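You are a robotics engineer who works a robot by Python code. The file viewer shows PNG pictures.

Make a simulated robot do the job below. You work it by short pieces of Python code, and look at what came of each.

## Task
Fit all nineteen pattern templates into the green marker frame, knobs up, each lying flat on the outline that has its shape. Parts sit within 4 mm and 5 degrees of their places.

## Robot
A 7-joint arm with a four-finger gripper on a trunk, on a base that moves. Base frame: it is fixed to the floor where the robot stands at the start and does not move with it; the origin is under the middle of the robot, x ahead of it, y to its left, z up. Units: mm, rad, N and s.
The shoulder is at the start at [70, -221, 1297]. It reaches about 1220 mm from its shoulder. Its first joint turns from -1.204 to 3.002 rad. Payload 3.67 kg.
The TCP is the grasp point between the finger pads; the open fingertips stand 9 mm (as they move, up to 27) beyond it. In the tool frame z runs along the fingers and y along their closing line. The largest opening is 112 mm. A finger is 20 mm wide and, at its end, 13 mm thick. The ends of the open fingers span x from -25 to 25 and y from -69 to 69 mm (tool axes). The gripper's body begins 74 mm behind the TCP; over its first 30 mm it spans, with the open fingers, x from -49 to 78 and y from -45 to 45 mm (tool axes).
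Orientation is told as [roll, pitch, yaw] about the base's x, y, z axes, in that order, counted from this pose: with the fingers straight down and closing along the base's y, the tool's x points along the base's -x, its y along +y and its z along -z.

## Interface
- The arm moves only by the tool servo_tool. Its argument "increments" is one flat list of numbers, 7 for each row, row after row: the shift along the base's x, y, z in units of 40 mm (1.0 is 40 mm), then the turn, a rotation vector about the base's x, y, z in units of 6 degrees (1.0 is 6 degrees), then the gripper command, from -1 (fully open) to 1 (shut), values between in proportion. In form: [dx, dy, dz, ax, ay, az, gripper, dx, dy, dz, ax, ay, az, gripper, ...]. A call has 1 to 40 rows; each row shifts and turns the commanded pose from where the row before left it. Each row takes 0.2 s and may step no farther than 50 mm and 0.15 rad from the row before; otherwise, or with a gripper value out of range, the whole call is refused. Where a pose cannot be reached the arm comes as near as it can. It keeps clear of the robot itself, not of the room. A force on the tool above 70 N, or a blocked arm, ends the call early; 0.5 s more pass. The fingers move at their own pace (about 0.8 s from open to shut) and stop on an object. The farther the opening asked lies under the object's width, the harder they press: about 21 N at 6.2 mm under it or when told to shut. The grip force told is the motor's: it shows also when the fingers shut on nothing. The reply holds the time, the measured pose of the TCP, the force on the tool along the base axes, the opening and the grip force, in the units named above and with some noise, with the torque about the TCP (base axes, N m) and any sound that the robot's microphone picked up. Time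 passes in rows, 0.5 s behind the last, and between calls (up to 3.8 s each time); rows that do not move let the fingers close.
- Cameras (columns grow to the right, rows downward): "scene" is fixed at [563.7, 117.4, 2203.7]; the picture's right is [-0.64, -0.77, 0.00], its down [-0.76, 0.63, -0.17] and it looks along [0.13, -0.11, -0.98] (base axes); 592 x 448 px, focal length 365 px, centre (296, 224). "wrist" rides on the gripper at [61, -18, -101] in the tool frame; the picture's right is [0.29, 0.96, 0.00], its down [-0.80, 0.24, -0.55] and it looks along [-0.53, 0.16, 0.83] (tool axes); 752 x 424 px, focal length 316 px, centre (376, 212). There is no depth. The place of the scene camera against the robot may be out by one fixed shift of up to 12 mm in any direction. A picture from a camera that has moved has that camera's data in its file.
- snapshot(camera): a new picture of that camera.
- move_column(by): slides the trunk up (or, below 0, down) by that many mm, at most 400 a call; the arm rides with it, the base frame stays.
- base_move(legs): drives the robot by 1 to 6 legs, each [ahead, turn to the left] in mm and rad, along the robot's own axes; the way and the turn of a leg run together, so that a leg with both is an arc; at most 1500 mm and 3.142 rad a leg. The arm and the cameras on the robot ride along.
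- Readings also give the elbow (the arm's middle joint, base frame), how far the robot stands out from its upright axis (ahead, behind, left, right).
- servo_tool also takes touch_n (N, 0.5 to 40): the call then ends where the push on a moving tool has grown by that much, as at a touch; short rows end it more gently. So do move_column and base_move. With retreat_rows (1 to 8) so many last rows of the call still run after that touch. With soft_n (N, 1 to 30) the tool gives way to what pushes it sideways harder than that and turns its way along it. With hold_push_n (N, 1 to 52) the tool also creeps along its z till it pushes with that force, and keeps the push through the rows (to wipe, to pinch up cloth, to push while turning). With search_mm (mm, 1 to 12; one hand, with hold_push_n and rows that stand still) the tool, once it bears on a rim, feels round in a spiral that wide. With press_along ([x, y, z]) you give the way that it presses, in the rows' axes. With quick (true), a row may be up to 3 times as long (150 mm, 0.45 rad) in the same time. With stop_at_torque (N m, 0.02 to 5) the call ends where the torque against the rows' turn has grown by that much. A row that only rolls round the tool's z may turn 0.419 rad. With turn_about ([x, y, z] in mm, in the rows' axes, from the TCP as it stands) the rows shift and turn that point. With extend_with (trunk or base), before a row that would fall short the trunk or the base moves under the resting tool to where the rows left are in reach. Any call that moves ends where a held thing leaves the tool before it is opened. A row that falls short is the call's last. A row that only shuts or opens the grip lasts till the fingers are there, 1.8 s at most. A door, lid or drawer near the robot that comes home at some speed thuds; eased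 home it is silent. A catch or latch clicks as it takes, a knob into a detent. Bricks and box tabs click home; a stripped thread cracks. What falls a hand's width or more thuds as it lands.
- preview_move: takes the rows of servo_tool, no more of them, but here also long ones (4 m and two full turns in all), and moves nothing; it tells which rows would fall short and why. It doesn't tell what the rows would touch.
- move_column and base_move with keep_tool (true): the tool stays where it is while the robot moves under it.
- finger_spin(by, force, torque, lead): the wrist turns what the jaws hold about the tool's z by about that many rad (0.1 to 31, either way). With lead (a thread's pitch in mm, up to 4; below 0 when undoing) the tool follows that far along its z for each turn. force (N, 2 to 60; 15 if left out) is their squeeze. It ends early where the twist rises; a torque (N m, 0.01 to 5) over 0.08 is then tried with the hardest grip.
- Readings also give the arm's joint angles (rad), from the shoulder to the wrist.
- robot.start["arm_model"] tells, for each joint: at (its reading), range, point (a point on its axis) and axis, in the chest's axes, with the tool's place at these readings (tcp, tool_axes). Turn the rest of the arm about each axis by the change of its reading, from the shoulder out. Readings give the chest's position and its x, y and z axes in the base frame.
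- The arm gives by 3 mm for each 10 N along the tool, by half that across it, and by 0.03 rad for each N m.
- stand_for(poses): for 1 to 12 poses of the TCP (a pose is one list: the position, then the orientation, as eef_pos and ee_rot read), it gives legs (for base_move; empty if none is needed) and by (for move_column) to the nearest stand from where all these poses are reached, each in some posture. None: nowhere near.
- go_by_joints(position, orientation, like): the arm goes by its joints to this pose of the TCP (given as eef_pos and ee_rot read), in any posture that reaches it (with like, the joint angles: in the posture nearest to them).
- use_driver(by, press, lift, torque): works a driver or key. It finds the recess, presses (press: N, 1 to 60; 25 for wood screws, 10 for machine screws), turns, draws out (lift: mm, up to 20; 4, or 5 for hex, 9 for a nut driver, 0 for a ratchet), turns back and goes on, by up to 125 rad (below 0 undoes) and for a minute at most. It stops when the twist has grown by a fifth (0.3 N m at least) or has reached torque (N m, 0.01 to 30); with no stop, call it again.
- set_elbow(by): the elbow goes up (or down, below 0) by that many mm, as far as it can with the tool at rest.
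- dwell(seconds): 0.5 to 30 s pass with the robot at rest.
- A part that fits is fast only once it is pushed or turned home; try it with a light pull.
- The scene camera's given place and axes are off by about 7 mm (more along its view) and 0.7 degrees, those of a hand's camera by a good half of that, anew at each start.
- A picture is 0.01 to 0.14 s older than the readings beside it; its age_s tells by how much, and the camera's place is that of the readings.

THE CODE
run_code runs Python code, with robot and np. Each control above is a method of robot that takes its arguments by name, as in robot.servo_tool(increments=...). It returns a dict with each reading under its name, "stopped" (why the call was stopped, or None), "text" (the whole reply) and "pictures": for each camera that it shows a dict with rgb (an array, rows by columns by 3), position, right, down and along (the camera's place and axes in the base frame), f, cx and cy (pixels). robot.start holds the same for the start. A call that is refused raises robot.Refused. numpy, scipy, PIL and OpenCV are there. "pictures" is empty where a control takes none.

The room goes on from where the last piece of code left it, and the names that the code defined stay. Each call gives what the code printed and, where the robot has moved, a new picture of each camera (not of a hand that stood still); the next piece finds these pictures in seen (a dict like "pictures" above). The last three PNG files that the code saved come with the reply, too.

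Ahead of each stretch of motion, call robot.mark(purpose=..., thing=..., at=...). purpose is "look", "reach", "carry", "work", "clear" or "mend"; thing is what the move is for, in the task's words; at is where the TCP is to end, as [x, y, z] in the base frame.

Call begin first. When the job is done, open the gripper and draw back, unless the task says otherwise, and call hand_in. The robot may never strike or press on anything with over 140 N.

Request:
begin()

```text
The code runs in /workdir/runs/start0.
time: 0.0
eef_pos: [520.5, -539.6, 1178.6]
ee_rot: [0.001, 0.0, 0.0]
contact_force: [-0.5, 0.3, -0.8]
ft_torque: [0.0, -0.01, 0.0]
opening: 111.9
finger_force: 0.1
joint angles: [2.363, 1.595, 1.014, 2.105, 1.677, 1.782, -2.616]
elbow: [94.6, -741.6, 1297.4]
trunk travel left (down, up): [-745.0, 95.0]
robot x, y, heading: [0.2, 0.3, 0.003]
stands out: [579.0, 280.0, 300.0, 824.0]
chest position: [0.1, -0.2, 1297.0]
chest axes: [[1.0, 0.0, -0.0002], [0.0, 1.0, 0.0008], [0.0002, -0.0008, 1.0]]
at 0 s; pictures: scene, wrist
```

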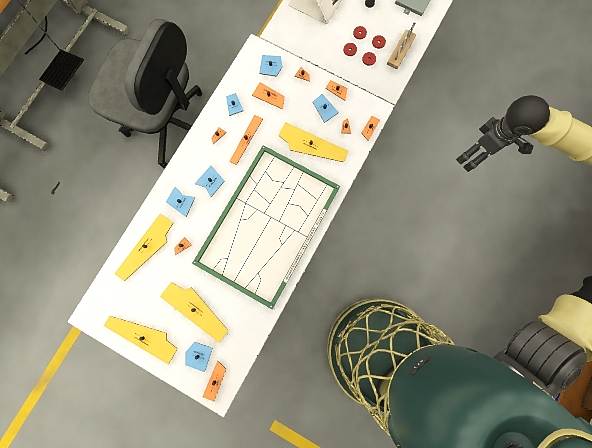

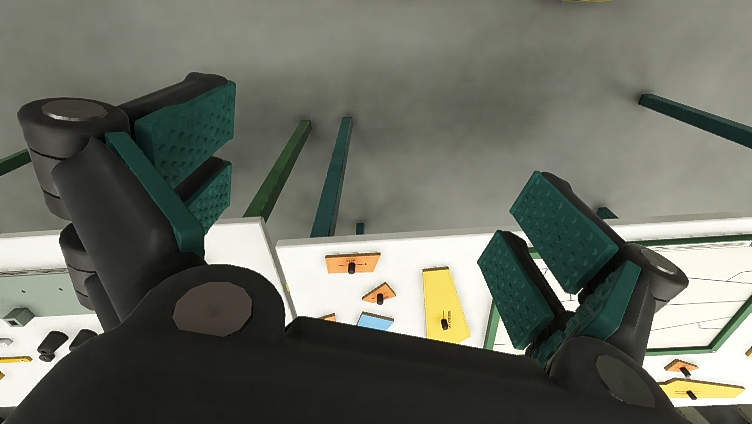

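```python
import numpy as np, cv2, json
from PIL import Image
s=robot.start
for k,v in s.items():
    if k!='pictures': print(k, v)
for c,p in s['pictures'].items():
    print(c,{k:(v if k!='rgb' else v.shape) for k,v in p.items()})
im=s['pictures']['scene']['rgb']
big=cv2.resize(im[20:430,50:410],None,fx=3,fy=3,interpolation=cv2.INTER_CUBIC)
Image.fromarray(big).save('a.png')
import os; print(os.getcwd(), os.listdir('.'))
```

```text
stopped None
text time: 0.0
eef_pos: [520.5, -539.6, 1178.6]
ee_rot: [0.001, 0.0, 0.0]
contact_force: [-0.5, 0.3, -0.8]
ft_torque: [0.0, -0.01, 0.0]
opening: 111.9
finger_force: 0.1
joint angles: [2.363, 1.595, 1.014, 2.105, 1.677, 1.782, -2.616]
elbow: [94.6, -741.6, 1297.4]
trunk travel left (down, up): [-745.0, 95.0]
robot x, y, heading: [0.2, 0.3, 0.003]
stands out: [579.0, 280.0, 300.0, 824.0]
chest position: [0.1, -0.2, 1297.0]
chest axes: [[1.0, 0.0, -0.0002], [0.0, 1.0, 0.0008], [0.0002, -0.0008, 1.0]]
time 0.0
eef_pos [520.5, -539.6, 1178.6]
ee_rot [0.001, 0.0, 0.0]
contact_force [-0.5, 0.3, -0.8]
ft_torque [0.0, -0.01, 0.0]
opening 111.9
finger_force 0.1
joint angles [2.363, 1.595, 1.014, 2.105, 1.677, 1.782, -2.616]
elbow [94.6, -741.6, 1297.4]
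trunk travel left (down, up) [-745.0, 95.0]
robot x, y, heading [0.2, 0.3, 0.003]
stands out [579.0, 280.0, 300.0, 824.0]
chest position [0.1, -0.2, 1297.0]
chest axes [[1.0, 0.0, -0.0002], [0.0, 1.0, 0.0008], [0.0002, -0.0008, 1.0]]
arm_model {'at': [2.363, 1.59541, 1.01439, 2.10539, 1.67744, 1.78198, -2.61538], 'range': [[-1.15192, 2.96706], [-0.40143, 2.56563], [-2.56563, 2.56563], [0.03491, 2.51327], [-2.86234, 2.86234], [-2.00713, 2.00713], [-3.00197, 3.00197]], 'point': [[69.8, -135.2, 0.2], [69.8, -220.5, 0.3], [67.1, -376.4, -2.4], [96.4, -741.1, 0.1], [243.8, -697.4, 36.1], [519.7, -537.0, 104.5], [519.7, -537.0, 49.5]], 'axis': [[0.0, -1.0, 0.0008], [0.712, -0.0005, -0.7022], [-0.0172, -0.9997, -0.0167], [-0.2338, -0.0122, 0.9722], [0.8453, 0.4916, 0.2095], [-0.5026, 0.8645, -0.0005], [0.0002, -0.0005, -1.0]], 'slides': [False, False, False, False, False, False, False], 'tcp': [519.7, -537.1, -117.0], 'tool_axes': [[-1.0, -0.0004, -0.0002], [-0.0004, 1.0, -0.0005], [0.0002, -0.0005, -1.0]]}
scene {'position': array([ 563.7,  117.4, 2203.7]), 'right': array([-0.6393, -0.769 ,  0.    ]), 'down': array([-0.7574,  0.6296, -0.1732]), 'along': array([ 0.1331, -0.1107, -0.9849]), 'f': 364.9, 'cx': 296.0, 'cy': 224.0, 'age_s': 0.038, 'rgb': (448, 592, 3)}
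wrist {'position': array([ 458.1, -558.7, 1280.7]), 'right': array([-0.2874,  0.9578,  0.0027]), 'down': array([0.7976, 0.2378, 0.5545]), 'along': array([ 0.5303,  0.1615, -0.8322]), 'f': 315.8, 'cx': 376.0, 'cy': 212.0, 'age_s': 0.037, 'rgb': (424, 752, 3)}
/workdir/runs/start0 ['now.json', '.link', '.new', 'a.png', '.mark', '.shown', 'printed.txt', 'pics']
at 0 s; pictures: a.png
```

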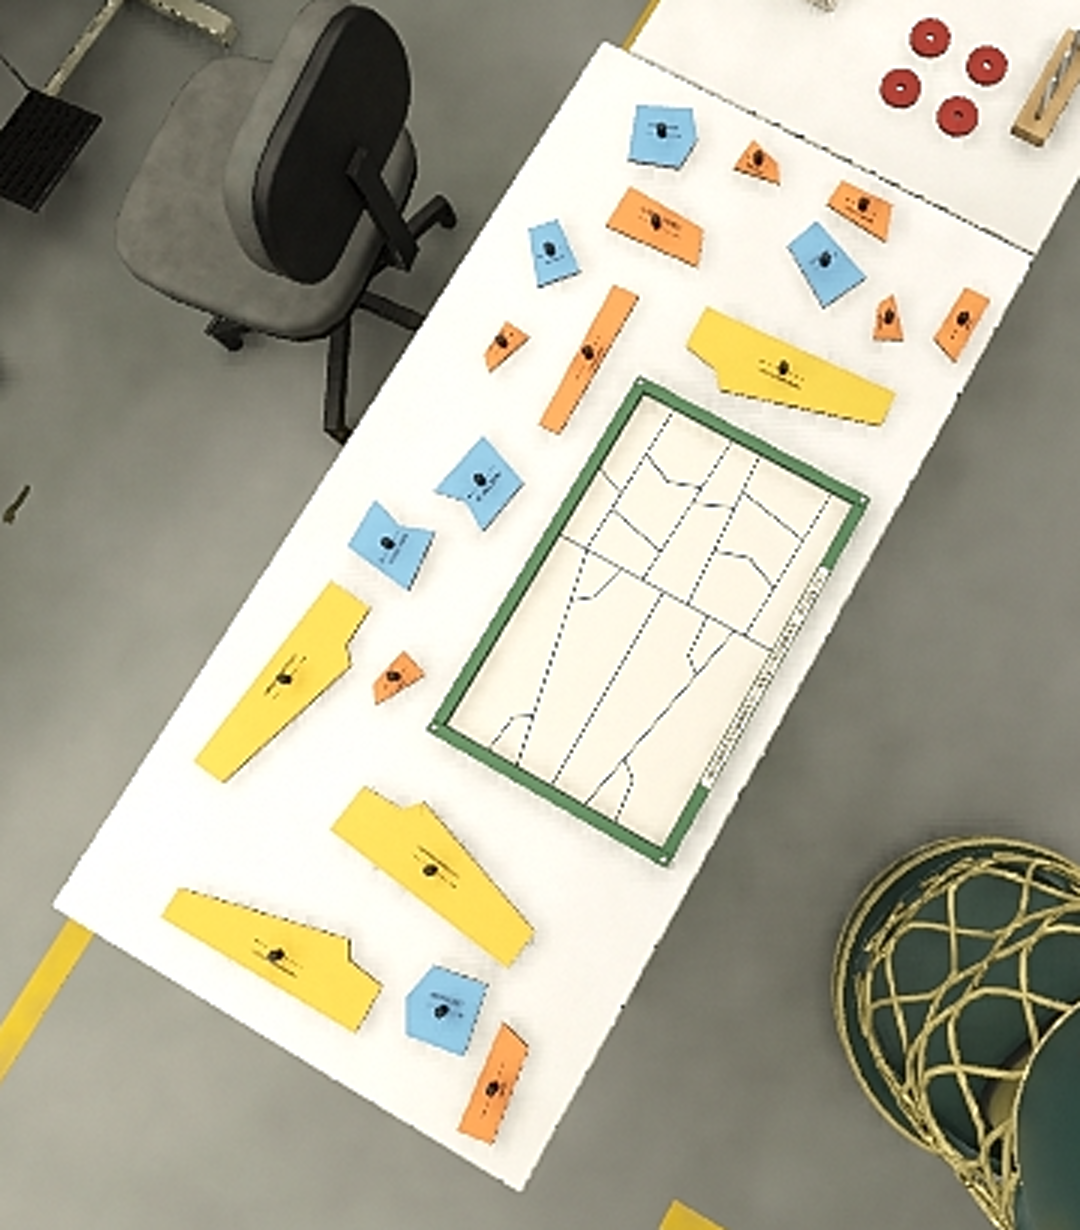

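```python
import time
def ray(c,u,v):
    d=np.array(c['along'])+np.array(c['right'])*(u-c['cx'])/c['f']+np.array(c['down'])*(v-c['cy'])/c['f']
    return np.array(c['position'],float), d/np.linalg.norm(d)
def onz(c,u,v,z):
    o,d=ray(c,u,v); return o+d*(z-o[2])/d[2]
def proj(c,P):
    P=np.asarray(P,float)-np.array(c['position'])
    z=P@np.array(c['along'])
    return np.stack([c['cx']+c['f']*(P@np.array(c['right']))/z, c['cy']+c['f']*(P@np.array(c['down']))/z],-1)
def tri(rs):
    A=np.zeros((3,3));b=np.zeros(3)
    for o,d in rs:
        M=np.eye(3)-np.outer(d,d);A+=M;b+=M@o
    P=np.linalg.solve(A,b)
    return P,[np.linalg.norm(np.cross(P-o,d)) for o,d in rs]
def snap(cam,n=1):
    ims=[];
    for i in range(n):
        r=robot.snapshot(camera=cam)
        p=r['pictures'][cam]; ims.append(p['rgb'].astype(np.float32))
    p=dict(p); p['rgb']=np.mean(ims,0); p['ims']=ims
    return p
t=time.time()
S0=snap('scene',8); W0=snap('wrist',4)
print(time.time()-t, np.std(S0['ims'],0).mean(), np.std(W0['ims'],0).mean())
r=robot.snapshot(camera='scene'); print(r['text'])
for (a,b) in [((351,267),(371,126)),((380,298),(346,126)),((446,324),(311,143)),((277,240),(394,105))]:
    print(tri([ray(W0,*a),ray(S0,*b)]))
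def save(im,n): Image.fromarray(np.clip(im,0,255).astype(np.uint8)).save(n)
save(cv2.resize(W0['rgb'][200:424,250:752],None,fx=3,fy=3,interpolation=cv2.INTER_CUBIC),'a.png')
```

```text
8.86924695968628 0.70444226 4.8841715
taken
(array([ 847.67469857, -494.16389169,  876.09001465]), [np.float64(8.992686993922517), np.float64(8.992686993922952)])
(array([ 910.11922028, -420.96953787,  875.02556531]), [np.float64(8.305061126930456), np.float64(8.305061126930665)])
(array([ 941.90529455, -271.48235301,  878.85458542]), [np.float64(8.257118627665776), np.float64(8.257118627665673)])
(array([ 862.11988742, -636.90621724,  837.37654311]), [np.float64(14.490541021461675), np.float64(14.490541021461398)])
at 0 s; pictures: a.png
```

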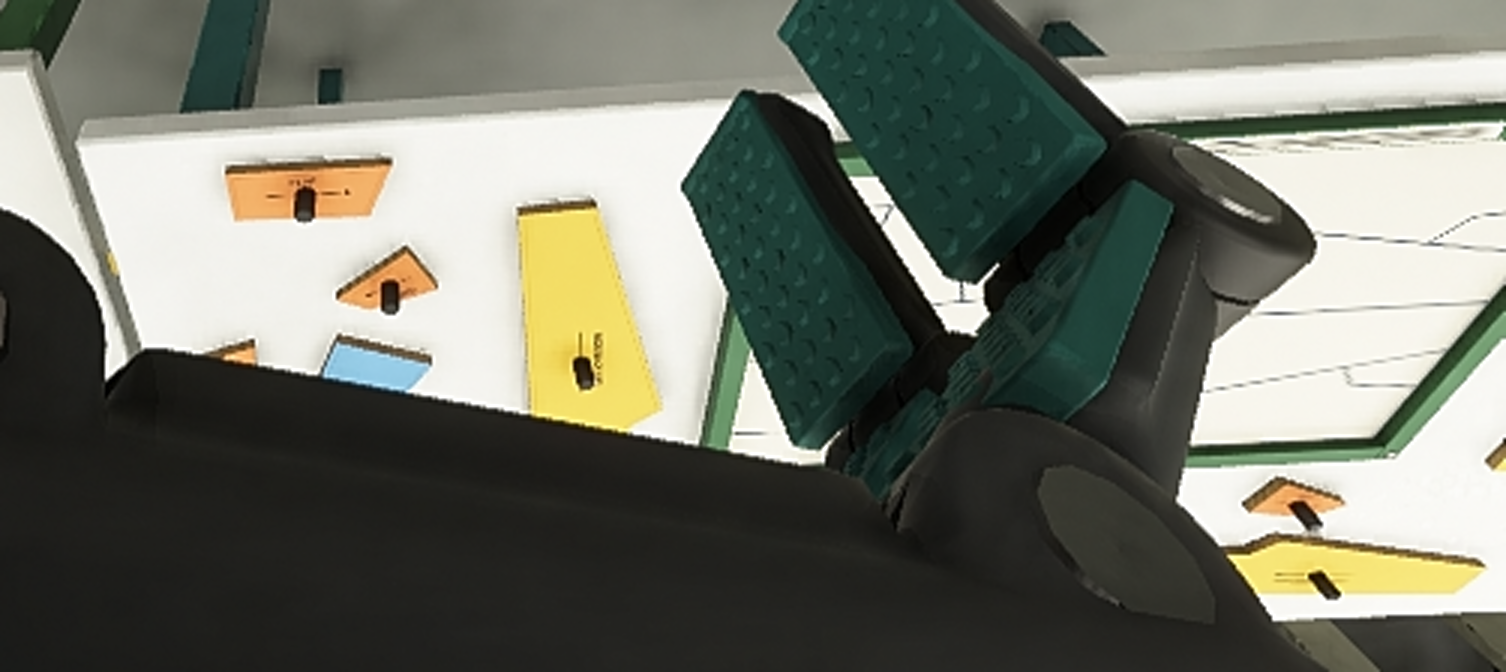

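```python
def rect(c,z,x0,x1,y0,y1,s,img=None):
    # top view: image up = +x, image left = +y ; s px per mm
    xs=np.arange(x1,x0,-1/s); ys=np.arange(y1,y0,-1/s)
    X,Y=np.meshgrid(xs,ys,indexing='ij')
    uv=proj(c,np.stack([X,Y,np.full_like(X,z)],-1)).astype(np.float32)
    im=c['rgb'] if img is None else img
    return cv2.remap(im.astype(np.float32),uv[...,0]-0.0,uv[...,1]-0.0,cv2.INTER_CUBIC)
R=rect(S0,855,550,1500,-750,1000,0.9)
save(R,'a.png')
for uv in [(394,105),(251,34),(68,322),(223,416),(263,146),(339,186),(272,308),(193,262)]:
    print(uv,onz(S0,*uv,855))
print([np.mean(i) for i in W0['ims']])
save(np.abs(W0['ims'][0]-W0['ims'][1])*5,'b.png')
```

```text
(394, 105) [ 866.44914123 -641.70365934  855.        ]
(251, 34) [1477.65546114 -400.68396132  855.        ]
(68, 322) [994.09081832 822.05412323 855.        ]
(223, 416) [391.32324395 586.69784636 855.        ]
(263, 146) [1065.70798167 -132.64898774  855.        ]
(339, 186) [ 754.30059867 -254.88366637  855.        ]
(272, 308) [564.74519714 229.02127606 855.        ]
(193, 262) [879.28670943 348.60342837 855.        ]
[np.float32(108.6663), np.float32(101.57308), np.float32(101.459755), np.float32(95.04873)]
at 0 s; pictures: a.png, b.png
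```

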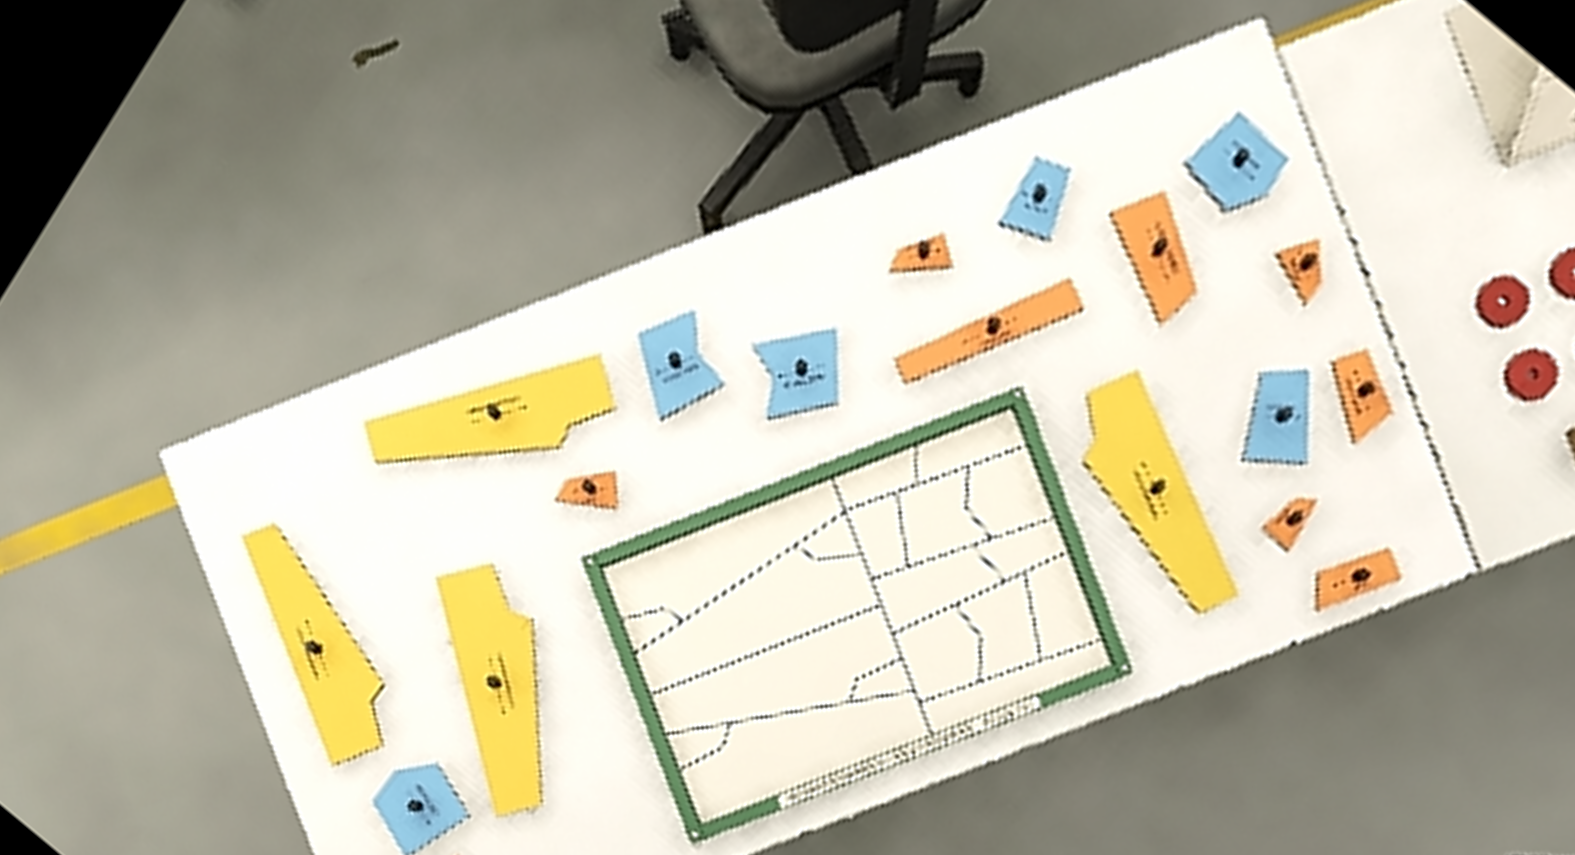

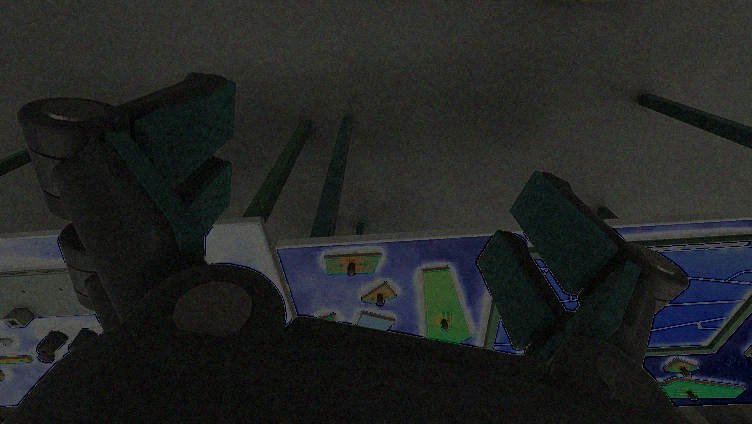

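```python
TH=np.radians(21.1)
def rect2(c,z,cen,th,w,h,s,img=None,interp=cv2.INTER_CUBIC):
    # top view centred on cen; picture up = heading th; right = heading th-90deg
    up=np.array([np.cos(th),np.sin(th)]); rt=np.array([np.sin(th),-np.cos(th)])
    a=(np.arange(int(w*s))-(int(w*s)-1)/2)/s; b=-(np.arange(int(h*s))-(int(h*s)-1)/2)/s
    A,B=np.meshgrid(a,b)
    XY=np.asarray(cen)[:2]+A[...,None]*rt+B[...,None]*up
    P=np.concatenate([XY,np.full(A.shape+(1,),z)],-1)
    uv=proj(c,P).astype(np.float32)
    beh=((P-c['position'])@c['along'])<=1
    uv[beh]=-100
    im=c['rgb'] if img is None else img
    return cv2.remap(im.astype(np.float32),uv[...,0]-0.5,uv[...,1]-0.5,interp)
save(rect2(S0,855,[816,47],TH,560,380,2.6),'a.png')
save(rect2(S0,855,[932,92],TH,1380,720,1.3),'b.png')
```

```text
at 0 s; pictures: a.png, b.png
```

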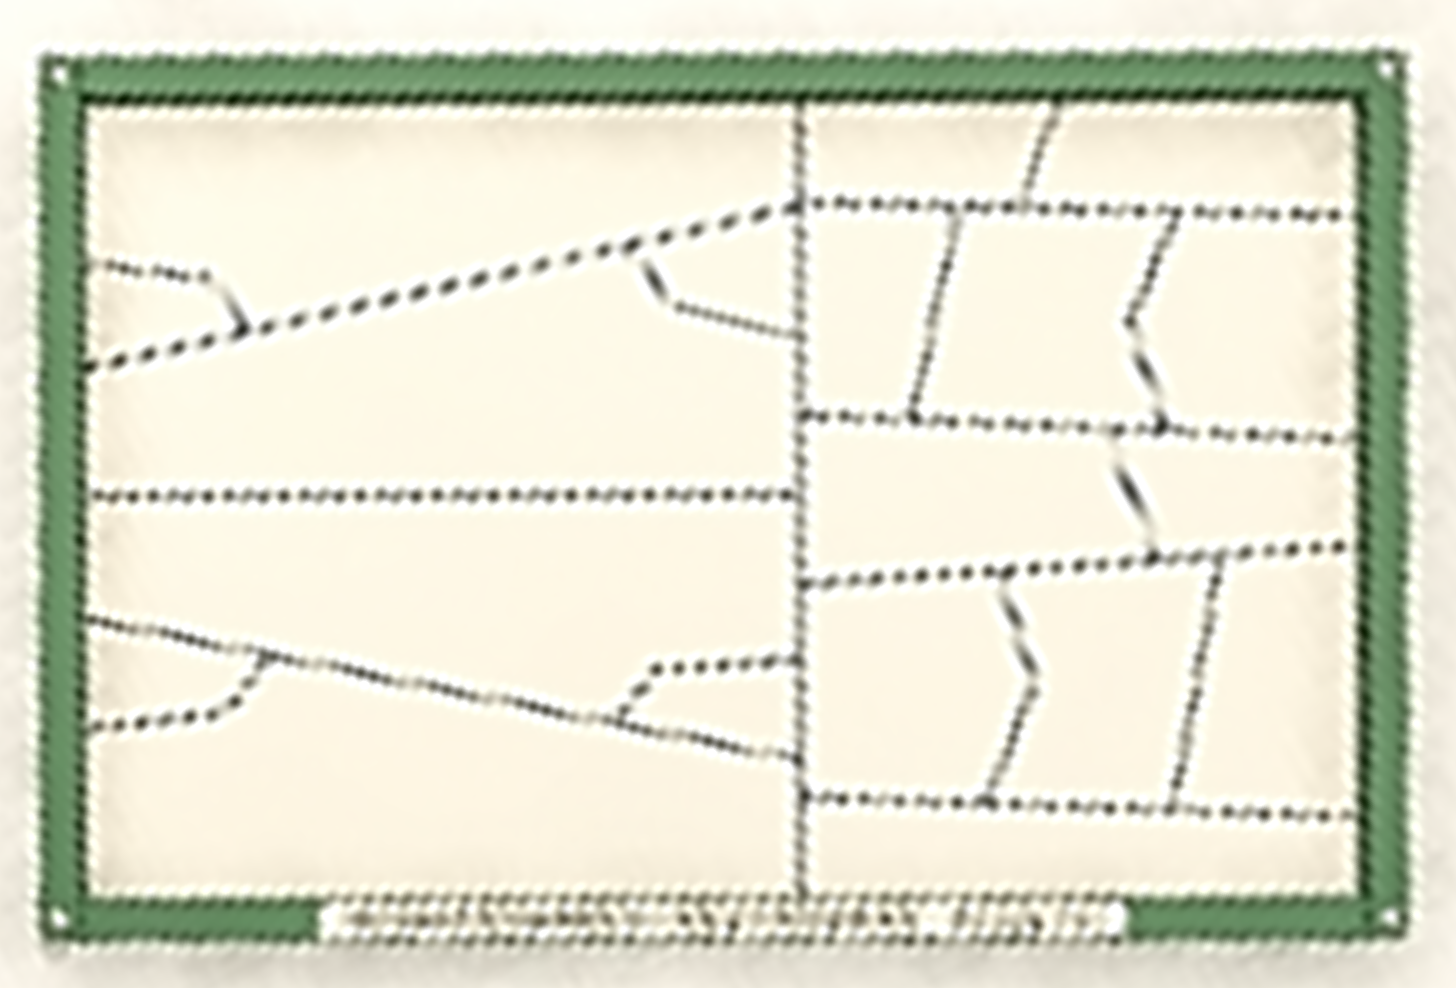

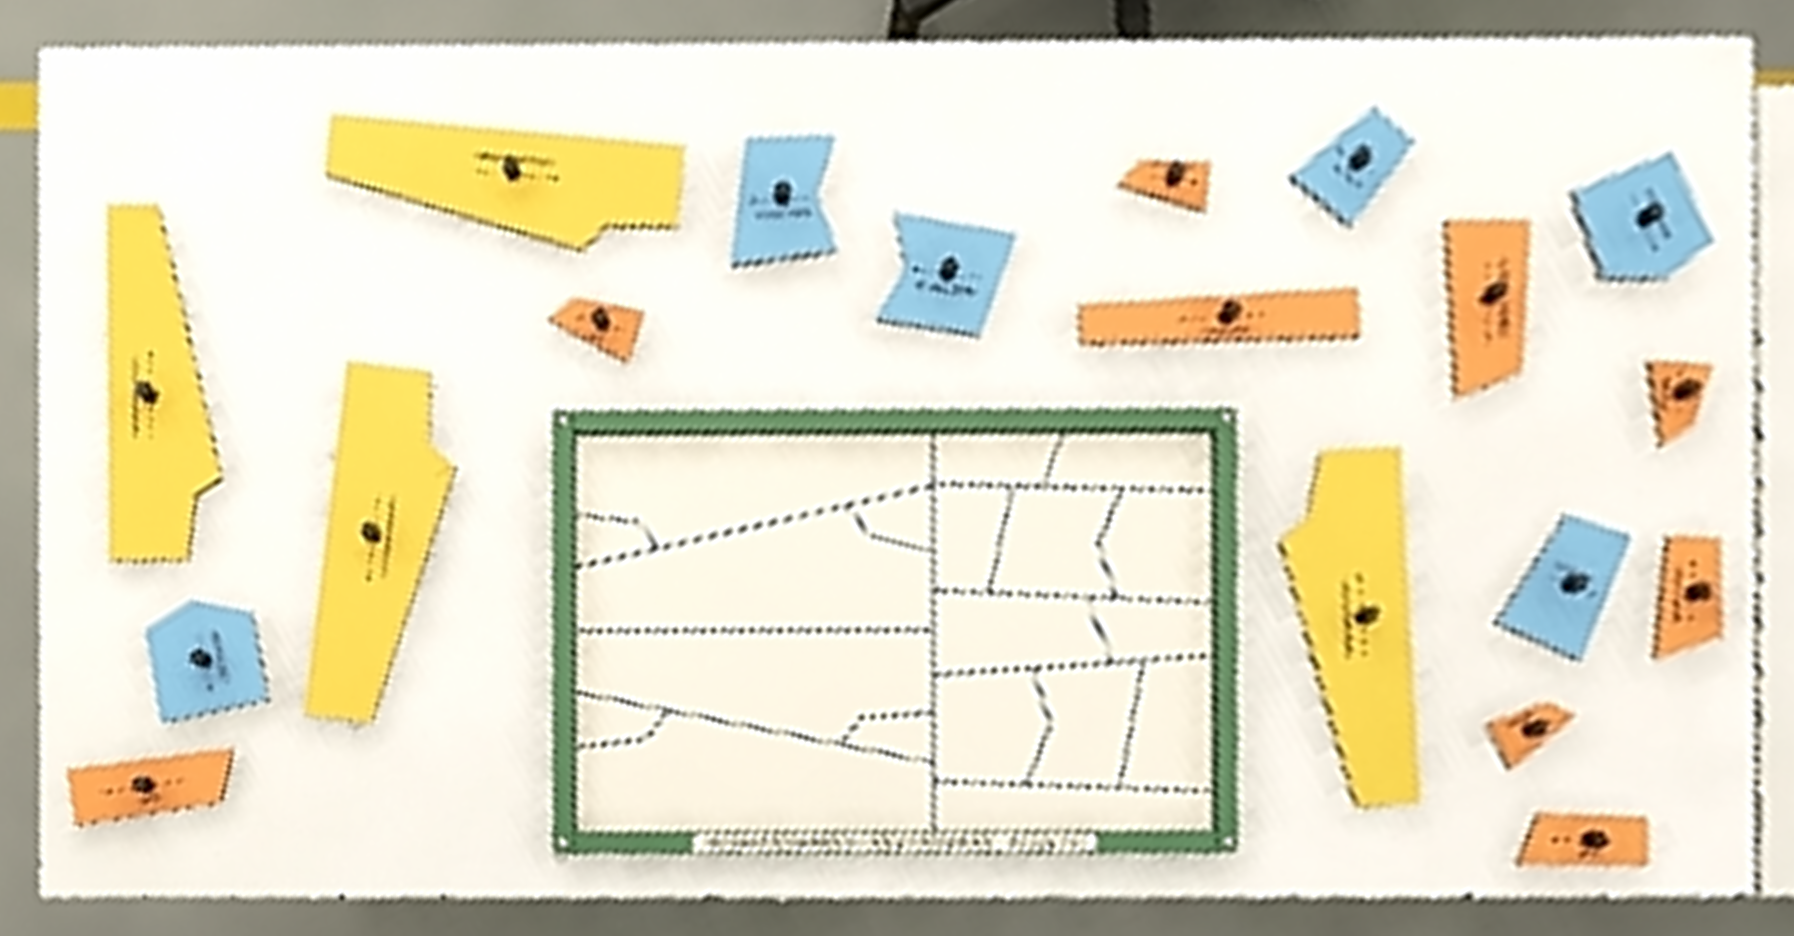

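```python
FC=np.array([816.,47.]); UP=np.array([np.cos(TH),np.sin(TH)]); RT=np.array([np.sin(TH),-np.cos(TH)])
def f2w(ab): ab=np.asarray(ab,float); return FC+ab[...,0:1]*RT+ab[...,1:2]*UP
def w2f(xy): d=np.asarray(xy,float)[...,:2]-FC; return np.stack([d@RT,d@UP],-1)
cp={'Y1':[(85,100),(800,100),(800,205),(245,328),(208,277),(85,263)],
'G1':[(85,263),(208,277),(245,328),(85,367)],
'Y2':[(85,367),(638,243),(668,303),(800,336),(800,495),(85,495)],
'G2':[(638,243),(800,205),(800,336),(668,303)],
'Y3':[(85,495),(800,495),(800,658),(655,669),(613,718),(85,620)],
'G3':[(800,658),(800,757),(613,718),(655,669)],
'G4':[(85,620),(270,655),(225,712),(85,728)],
'Y4':[(85,728),(225,712),(270,655),(800,757),(800,895),(85,895)],
'O1':[(800,100),(1058,100),(1025,207),(800,202)],
'O2':[(1058,100),(1360,100),(1360,216),(1025,207)],
'B1':[(800,202),(958,206),(912,418),(800,414)],
'B2':[(958,206),(1178,211),(1128,320),(1164,430),(912,418)],
'B3':[(1178,211),(1360,216),(1360,439),(1164,430),(1128,320)],
'O3':[(800,414),(1108,427),(1158,558),(800,584)],
'O4':[(1108,427),(1360,439),(1360,545),(1158,558)],
'B4':[(800,584),(1000,570),(1037,683),(987,802),(800,796)],
'B5':[(1000,570),(1222,555),(1172,808),(987,802),(1037,683)],
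'B6':[(1222,555),(1360,545),(1360,816),(1172,808)],
'O5':[(800,796),(1360,816),(1360,895),(800,895)]}
cell0={k:np.array([((u-727.5)/2.6,(493.5-v)/2.6) for u,v in p]) for k,p in cp.items()}
def area(p): x,y=p.T; return 0.5*np.sum(x*np.roll(y,-1)-np.roll(x,-1)*y)
def cent(p):
    x,y=p.T; c=x*np.roll(y,-1)-np.roll(x,-1)*y
    return np.array([((x+np.roll(x,-1))*c).sum(),((y+np.roll(y,-1))*c).sum()])/(3*c.sum())
def R2(t): return np.array([[np.cos(t),-np.sin(t)],[np.sin(t),np.cos(t)]])
for k in cell0:
    if area(cell0[k])<0: cell0[k]=cell0[k][::-1]
def sdist(poly,pts):
    # signed distance (positive outside)
    A=poly;B=np.roll(poly,-1,0);E=B-A
    D=pts[:,None,:]-A[None]
    t=np.clip((D*E).sum(-1)/(E*E).sum(-1),0,1)
    d=np.linalg.norm(D-t[...,None]*E,axis=-1).min(1)
    c=((A[None,:,1]>pts[:,None,1])!=(B[None,:,1]>pts[:,None,1]))&(pts[:,None,0]<A[None,:,0]+(pts[:,None,1]-A[None,:,1])*E[None,:,0]/np.where(np.abs(E[None,:,1])<1e-9,1e-9,E[None,:,1]))
    return np.where(c.sum(1)%2==1,-d,d)
s=2.0; cen=np.array([932,92]); w,h=1380,720
R=rect2(S0,858,cen,TH,w,h,s,interp=cv2.INTER_LINEAR)
hsv=cv2.cvtColor(np.clip(R,0,255).astype(np.uint8),cv2.COLOR_RGB2HSV)
m=((hsv[...,1]>55)&(hsv[...,2]>130)&~((hsv[...,0]>40)&(hsv[...,0]<80))).astype(np.uint8)
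cs,_=cv2.findContours(m,cv2.RETR_EXTERNAL,cv2.CHAIN_APPROX_NONE)
from scipy.optimize import least_squares, linear_sum_assignment
pcs=[]
for c in cs:
    if cv2.contourArea(c)<900*s*s: continue
    p=c[:,0,:].astype(float)
    ab=np.stack([(p[:,0]-(w*s-1)/2)/s,-(p[:,1]-(h*s-1)/2)/s],1)+w2f(cen)
    if abs(p[:,0].mean()-w*s/2)>650*s: continue
    pcs.append(ab[::4])
print(len(pcs))
names=list(cell0)
C=np.full((len(pcs),19),99.); F={}
for i,p in enumerate(pcs):
    c0=cent(p)
    for j,k in enumerate(names):
        q=cell0[k]-cent(cell0[k])
        if not 0.55<abs(area(p))/area(q)<1.4: continue
        es=[(np.std(sdist(q,(p-c0)@R2(t))),t) for t in np.radians(np.arange(0,360,5))]
        t0=min(es)[1]
        r=least_squares(lambda x:sdist(q,(p-x[:2])@R2(x[2]))+x[3],[*c0,t0,1])
        C[i,j]=np.sqrt(np.mean(r.fun**2))+0.2*abs(r.x[3]-1); F[i,j]=r.x
I,J=linear_sum_assignment(C)
P0={}
for i,j in sorted(zip(I,J),key=lambda x:names[x[1]]):
    x=F[i,j].copy(); x[2]=(x[2]+np.pi)%(2*np.pi)-np.pi; P0[names[j]]=x
    o=np.argsort(C[i])
    print(names[j],'at',x[:2].round(0),'w',f2w(x[:2]).round(0),'rot',np.degrees(x[2]).round(1),'inset',x[3].round(1),'err',C[i,j].round(2),'next',names[o[1]],C[i,o[1]].round(2),'goal',cent(cell0[names[j]]).round(0))
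```

```text
19
B1 at [351. 356.] w [1275. -152.] rot 142.2 inset 2.5 err 1.07 next O4 2.65 goal [54. 73.]
B2 at [ 37. 272.] w [1083.  110.] rot 172.8 inset 2.6 err 0.96 next B4 3.53 goal [121.  67.]
B3 at [-532.  -25.] w [602. 534.] rot -78.0 inset 2.9 err 0.88 next B4 1.76 goal [203.  65.]
B4 at [572. 313.] w [1314. -374.] rot -68.1 inset 2.5 err 1.2 next B3 1.3 goal [ 70. -74.]
B5 at [-89. 330.] w [1092.  248.] rot -175.7 inset 2.7 err 0.98 next B1 3.82 goal [146. -72.]
B6 at [514.  32.] w [1031. -421.] rot -21.9 inset 2.4 err 0.88 next B1 3.46 goal [212. -75.]
G1 at [483. -79.] w [ 916. -432.] rot 27.4 inset -2.0 err 1.41 next G2 1.85 goal [-223.   70.]
G2 at [598. 179.] w [1198. -446.] rot 86.1 inset -1.9 err 1.25 next G4 3.23 goal [ 3. 86.]
G3 at [209. 343.] w [1211.  -25.] rot -4.9 inset -1.2 err 1.36 next G3 1.36 goal [ -1. -81.]
G4 at [-227.  233.] w [951. 343.] rot 162.0 inset -1.4 err 1.18 next G3 1.84 goal [-219.  -70.]
O1 at [ 528. -163.] w [ 854. -505.] rot 179.0 inset -1.3 err 1.23 next O4 4.24 goal [ 75. 132.]
O2 at [-575. -121.] w [497. 540.] rot -170.8 inset -1.3 err 1.11 next O3 4.41 goal [183. 130.]
O3 at [452. 252.] w [1214. -284.] rot -90.8 inset -1.8 err 1.32 next B6 7.86 goal [89. -2.]
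O4 at [607.  26.] w [1059. -510.] rot 86.6 inset -2.0 err 1.66 next B1 3.08 goal [198.   1.]
O5 at [250. 238.] w [1128. -101.] rot -176.5 inset -1.5 err 1.11 next O3 20.52 goal [ 132. -137.]
Y1 at [-572.  178.] w [776. 645.] rot 90.3 inset -1.1 err 1.06 next Y2 2.0 goal [-121.  118.]
Y2 at [355.   8.] w [ 952. -282.] rot 93.3 inset -2.6 err 1.52 next Y1 3.76 goal [-102.   37.]
Y3 at [-295.  348.] w [1034.  448.] rot -5.3 inset -1.6 err 1.42 next Y3 1.42 goal [-103.  -35.]
Y4 at [-402.   70.] w [737. 447.] rot -97.2 inset -1.7 err 1.2 next Y3 2.62 goal [-115. -118.]
at 0 s; pictures: none, as the robot has not moved
```

```python
from scipy.spatial.transform import Rotation as Rot
AM=robot.start['arm_model']
q0=np.array(AM['at']); QR=np.array(AM['range']); AP=np.array(AM['point']); AX=np.array(AM['axis']); AX/=np.linalg.norm(AX,axis=1)[:,None]
T0=np.array(AM['tcp']); RT0=np.array(AM['tool_axes']).T
def rod(a,t):
    K=np.array([[0,-a[2],a[1]],[a[2],0,-a[0]],[-a[1],a[0],0]]); return np.eye(3)+np.sin(t)*K+(1-np.cos(t))*K@K
def fk(q,full=False):
    R=np.eye(3);t=np.zeros(3);ps=[];ax=[]
    for i in range(7):
        ps.append(R@AP[i]+t);ax.append(R@AX[i])
        Ri=rod(AX[i],q[i]-q0[i]); t=R@(AP[i]-Ri@AP[i])+t; R=R@Ri
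    if full: return R@T0+t,R@RT0,np.array(ps),np.array(ax)
    return R@T0+t,R@RT0
RD=np.diag([-1.,1,-1])
def Rtool(rpy): return Rot.from_euler('xyz',rpy).as_matrix()@RD
def ik(p,R,q,it=60):
    q=q.copy()
    for _ in range(it):
        t,Rc,ps,ax=fk(q,True)
        e=np.r_[(p-t)/300,Rot.from_matrix(R@Rc.T).as_rotvec()]
        if np.linalg.norm(e)<1e-4: break
        J=np.vstack([np.cross(ax,t-ps).T/300,ax.T])
        dq=J.T@np.linalg.solve(J@J.T+1e-3*np.eye(6),e)
        dq*=min(1,0.3/np.abs(dq).max()); q=np.clip(q+dq,QR[:,0],QR[:,1])
    return q,np.linalg.norm(e)
print(np.linalg.norm(AP[3]-AP[1]),np.linalg.norm(AP[5]-AP[3]))
poses=[[*f2w(P0[k][:2]),880,0,0,TH] for k in ['B4','B1','Y1','O2','O4','O1','Y3','G2','B3']]+[[*f2w([0,-130]),880,0,0,TH],[*f2w([-200,-130]),1000,0,0,TH],[*f2w([200,-130]),1000,0,0,TH]]
print(robot.stand_for(poses=[[float(x) for x in p] for p in poses])['text'])
save(cv2.resize(S0['rgb'][250:448,300:592],None,fx=4,fy=4,interpolation=cv2.INTER_CUBIC),'a.png')
for uv in [(330,350),(380,299),(345,310)]: print(uv,onz(S0,*uv,100),onz(S0,*uv,300))
```

```text
521.2791574578827 481.39283334923056
legs: [[375.0, 0.0], [0.0, 1.047]]
by: -600.0
(330, 350) [185.13315412 187.9761926  100.        ] [221.12372748 181.26647233 300.        ]
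(380, 299) [ 213.79133644 -208.96460156  100.        ] [ 247.0573595  -177.93692636  300.        ]
(345, 310) [294.50844293 -17.0995261  100.        ] [320.10064306  -4.31257681 300.        ]
at 0 s; pictures: scene, wrist, a.png
```

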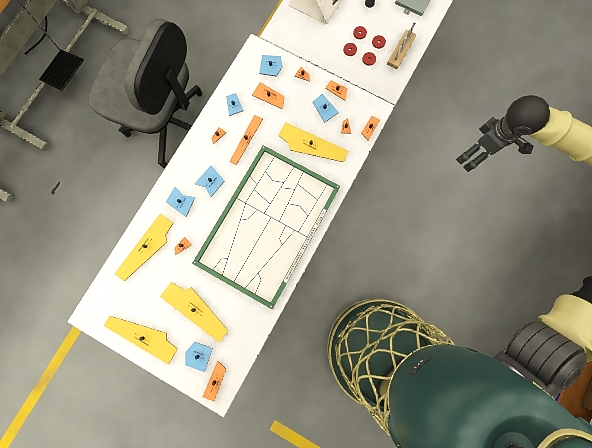

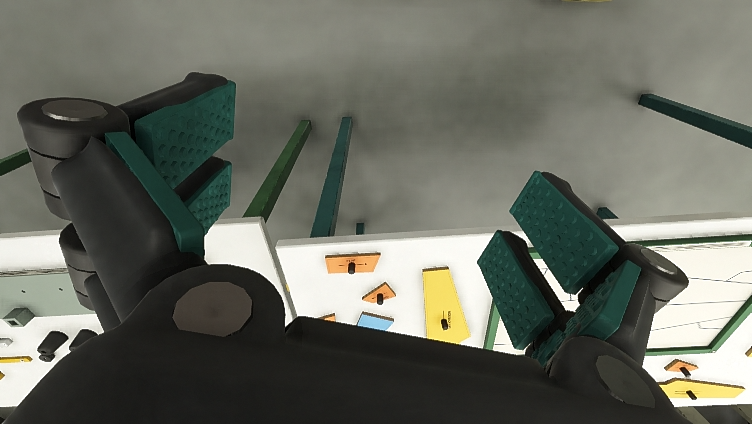

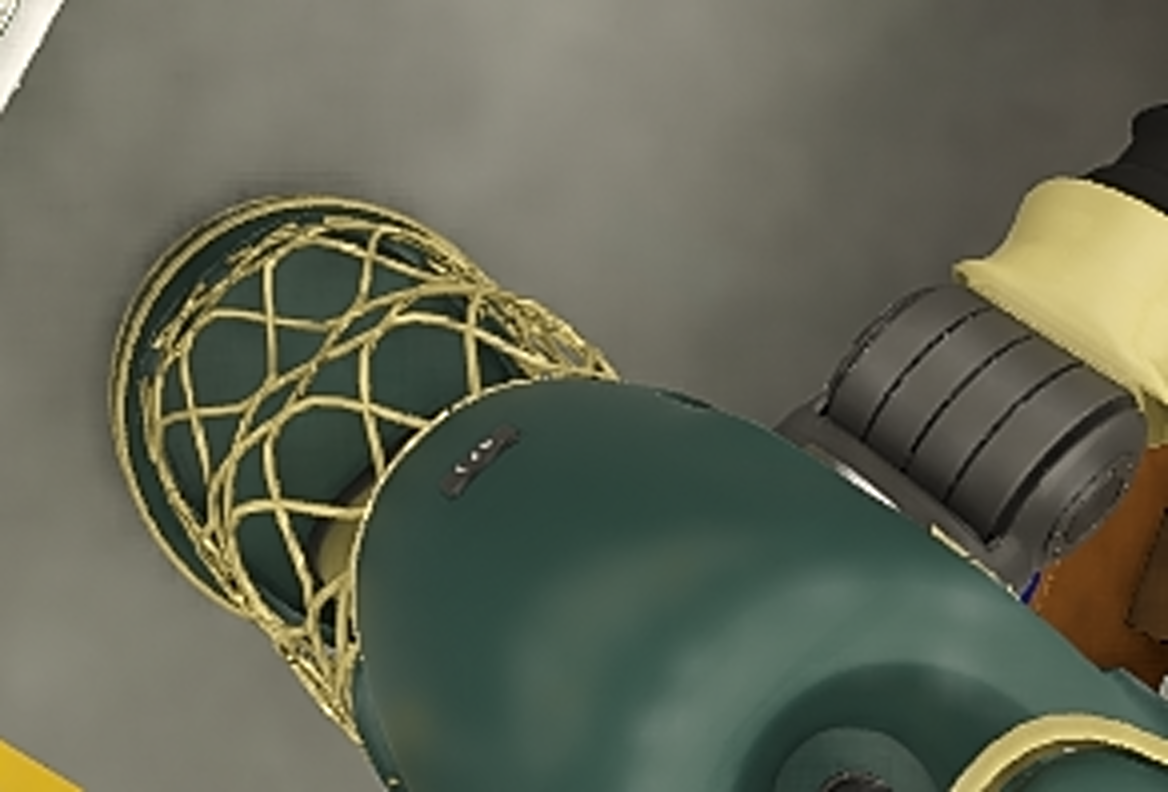

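```python
def chest_of(ahead,head,z,pos=None):
    p=np.array([ahead,0,z]) if pos is None else np.array([*pos,z])
    return p,Rot.from_euler('z',head).as_matrix()
pts={k:f2w(P0[k][:2]) for k in P0}; gl={k:f2w(cent(cell0[k])) for k in P0}
for ahead in [200,230,260]:
  for hd in [30,40,50,60,70]:
    for z in [1297]:
        p,Rc=chest_of(ahead,np.radians(hd),z)
        sh=p+Rc@AP[1]
        d={k:np.linalg.norm(np.r_[v,875+222]-sh) for k,v in pts.items()}
        g={k:np.linalg.norm(np.r_[v,950+222]-sh) for k,v in gl.items()}
        kk=sorted(d,key=d.get)[-3:]; km=min(g,key=g.get)
        print(ahead,hd,z,'centre',w2f(p).round(0),'sh',w2f(sh).round(0),[(k,int(d[k])) for k in kk],km,int(g[km]))
```

```text
200 30 1297 centre [-178. -592.] sh [  29. -489.] [('Y1', 919), ('B1', 925), ('B4', 988)] O5 386
200 40 1297 centre [-178. -592.] sh [   8. -454.] [('G2', 887), ('B1', 902), ('B4', 973)] O5 362
200 50 1297 centre [-178. -592.] sh [ -19. -424.] [('G2', 885), ('B1', 886), ('B4', 965)] Y4 344
200 60 1297 centre [-178. -592.] sh [ -50. -399.] [('B1', 878), ('G2', 890), ('B4', 966)] Y4 314
200 70 1297 centre [-178. -592.] sh [ -86. -380.] [('B1', 878), ('G2', 904), ('B4', 975)] Y4 291
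230 30 1297 centre [-167. -564.] sh [  40. -461.] [('Y3', 897), ('Y1', 906), ('B4', 960)] O5 358
230 40 1297 centre [-167. -564.] sh [  19. -426.] [('Y1', 868), ('B1', 873), ('B4', 944)] O5 334
230 50 1297 centre [-167. -564.] sh [  -8. -396.] [('B1', 857), ('G2', 858), ('B4', 937)] O5 319
230 60 1297 centre [-167. -564.] sh [ -39. -371.] [('B1', 849), ('G2', 864), ('B4', 939)] Y4 292
230 70 1297 centre [-167. -564.] sh [ -75. -352.] [('B1', 849), ('G2', 879), ('B4', 948)] Y4 268
260 30 1297 centre [-156. -536.] sh [  51. -433.] [('Y3', 876), ('Y1', 894), ('B4', 931)] O5 330
260 40 1297 centre [-156. -536.] sh [  30. -398.] [('B1', 843), ('Y1', 856), ('B4', 916)] O5 306
260 50 1297 centre [-156. -536.] sh [   3. -368.] [('B1', 827), ('G2', 832), ('B4', 909)] O5 292
260 60 1297 centre [-156. -536.] sh [ -29. -343.] [('B1', 820), ('G2', 839), ('B4', 911)] Y4 271
260 70 1297 centre [-156. -536.] sh [ -64. -324.] [('B1', 821), ('G2', 854), ('B4', 922)] Y4 246
at 0 s; pictures: none, as the robot has not moved
```

```python
robot.mark(purpose="reach",thing="pattern templates",at=[967,-105,1179])
r=robot.base_move(legs=[[225,0],[0,0.66]])
print(r['text'])
```

```text
time: 4.1
eef_pos: [971.3, -103.3, 1179.8]
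ee_rot: [0.0, -0.002, 0.662]
contact_force: [0.0, -0.3, 0.0]
ft_torque: [0.0, 0.0, -0.03]
opening: 111.9
finger_force: 0.0
joint angles: [2.363, 1.592, 1.014, 2.107, 1.679, 1.782, -2.613]
elbow: [764.0, -524.0, 1298.0]
trunk travel left (down, up): [-745.0, 95.0]
robot x, y, heading: [229.0, -0.1, 0.662]
stands out: [579.0, 280.0, 300.0, 822.0]
chest position: [230.8, 1.3, 1296.0]
chest axes: [[0.7894, 0.6139, -0.0001], [-0.6139, 0.7894, -0.0002], [-0.0001, 0.0002, 1.0]]
at 4 s; pictures: scene, wrist
```

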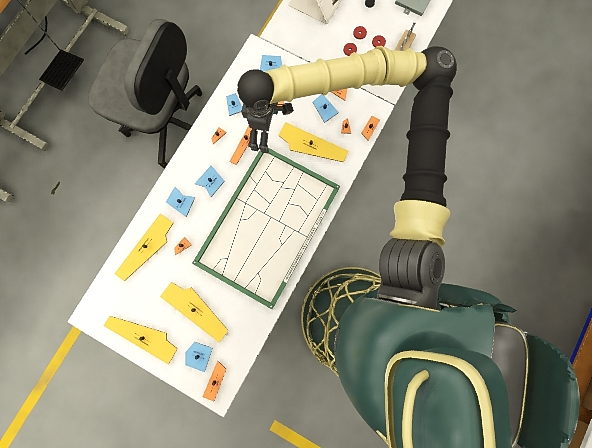

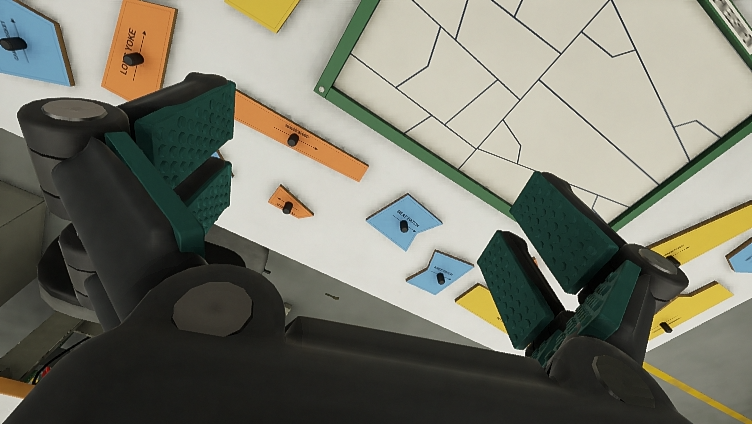

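```python
import pickle
VIEWS=[]
def camR(c):
    M=np.stack([c['right'],c['down'],c['along']],1); U,_,Vt=np.linalg.svd(M); return U@Vt
def view(tag,n=4,verbose=False):
    ps=[robot.snapshot(camera='wrist')['pictures']['wrist'] for _ in range(n)]
    pos=np.array([p['position'] for p in ps]); Rs=Rot.from_matrix([camR(p) for p in ps]); Rm=Rs.mean()
    if verbose: print(pos, np.degrees((Rs*Rm.inv()).as_rotvec()).round(3))
    M=Rm.as_matrix()
    v=dict(tag=tag,position=pos.mean(0),right=M[:,0],down=M[:,1],along=M[:,2],f=ps[0]['f'],cx=ps[0]['cx'],cy=ps[0]['cy'],rgb=np.mean([p['rgb'].astype(np.float32) for p in ps],0))
    VIEWS.append(v); return v
print(robot.snapshot(camera='wrist').keys())
v=view('v0',6,True)
print(seen['wrist']['position'])
save(cv2.resize(v['rgb'],None,fx=2.4,fy=2.4,interpolation=cv2.INTER_CUBIC),'a.png')
save(rect2(v,850,FC,TH,700,600,2),'b.png')
```

```text
dict_keys(['stopped', 'text', 'taken', 'pictures'])
[[ 933.6 -155.8 1280.9]
 [ 933.6 -155.8 1280.9]
 [ 933.6 -155.8 1280.9]
 [ 933.6 -155.8 1280.9]
 [ 933.6 -155.8 1280.9]
 [ 933.6 -155.8 1280.9]] [[-0.  0. -0.]
 [-0.  0. -0.]
 [-0.  0. -0.]
 [-0.  0. -0.]
 [-0.  0. -0.]
 [-0.  0. -0.]]
[ 933.6 -155.8 1280.9]
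at 4 s; pictures: a.png, b.png
```

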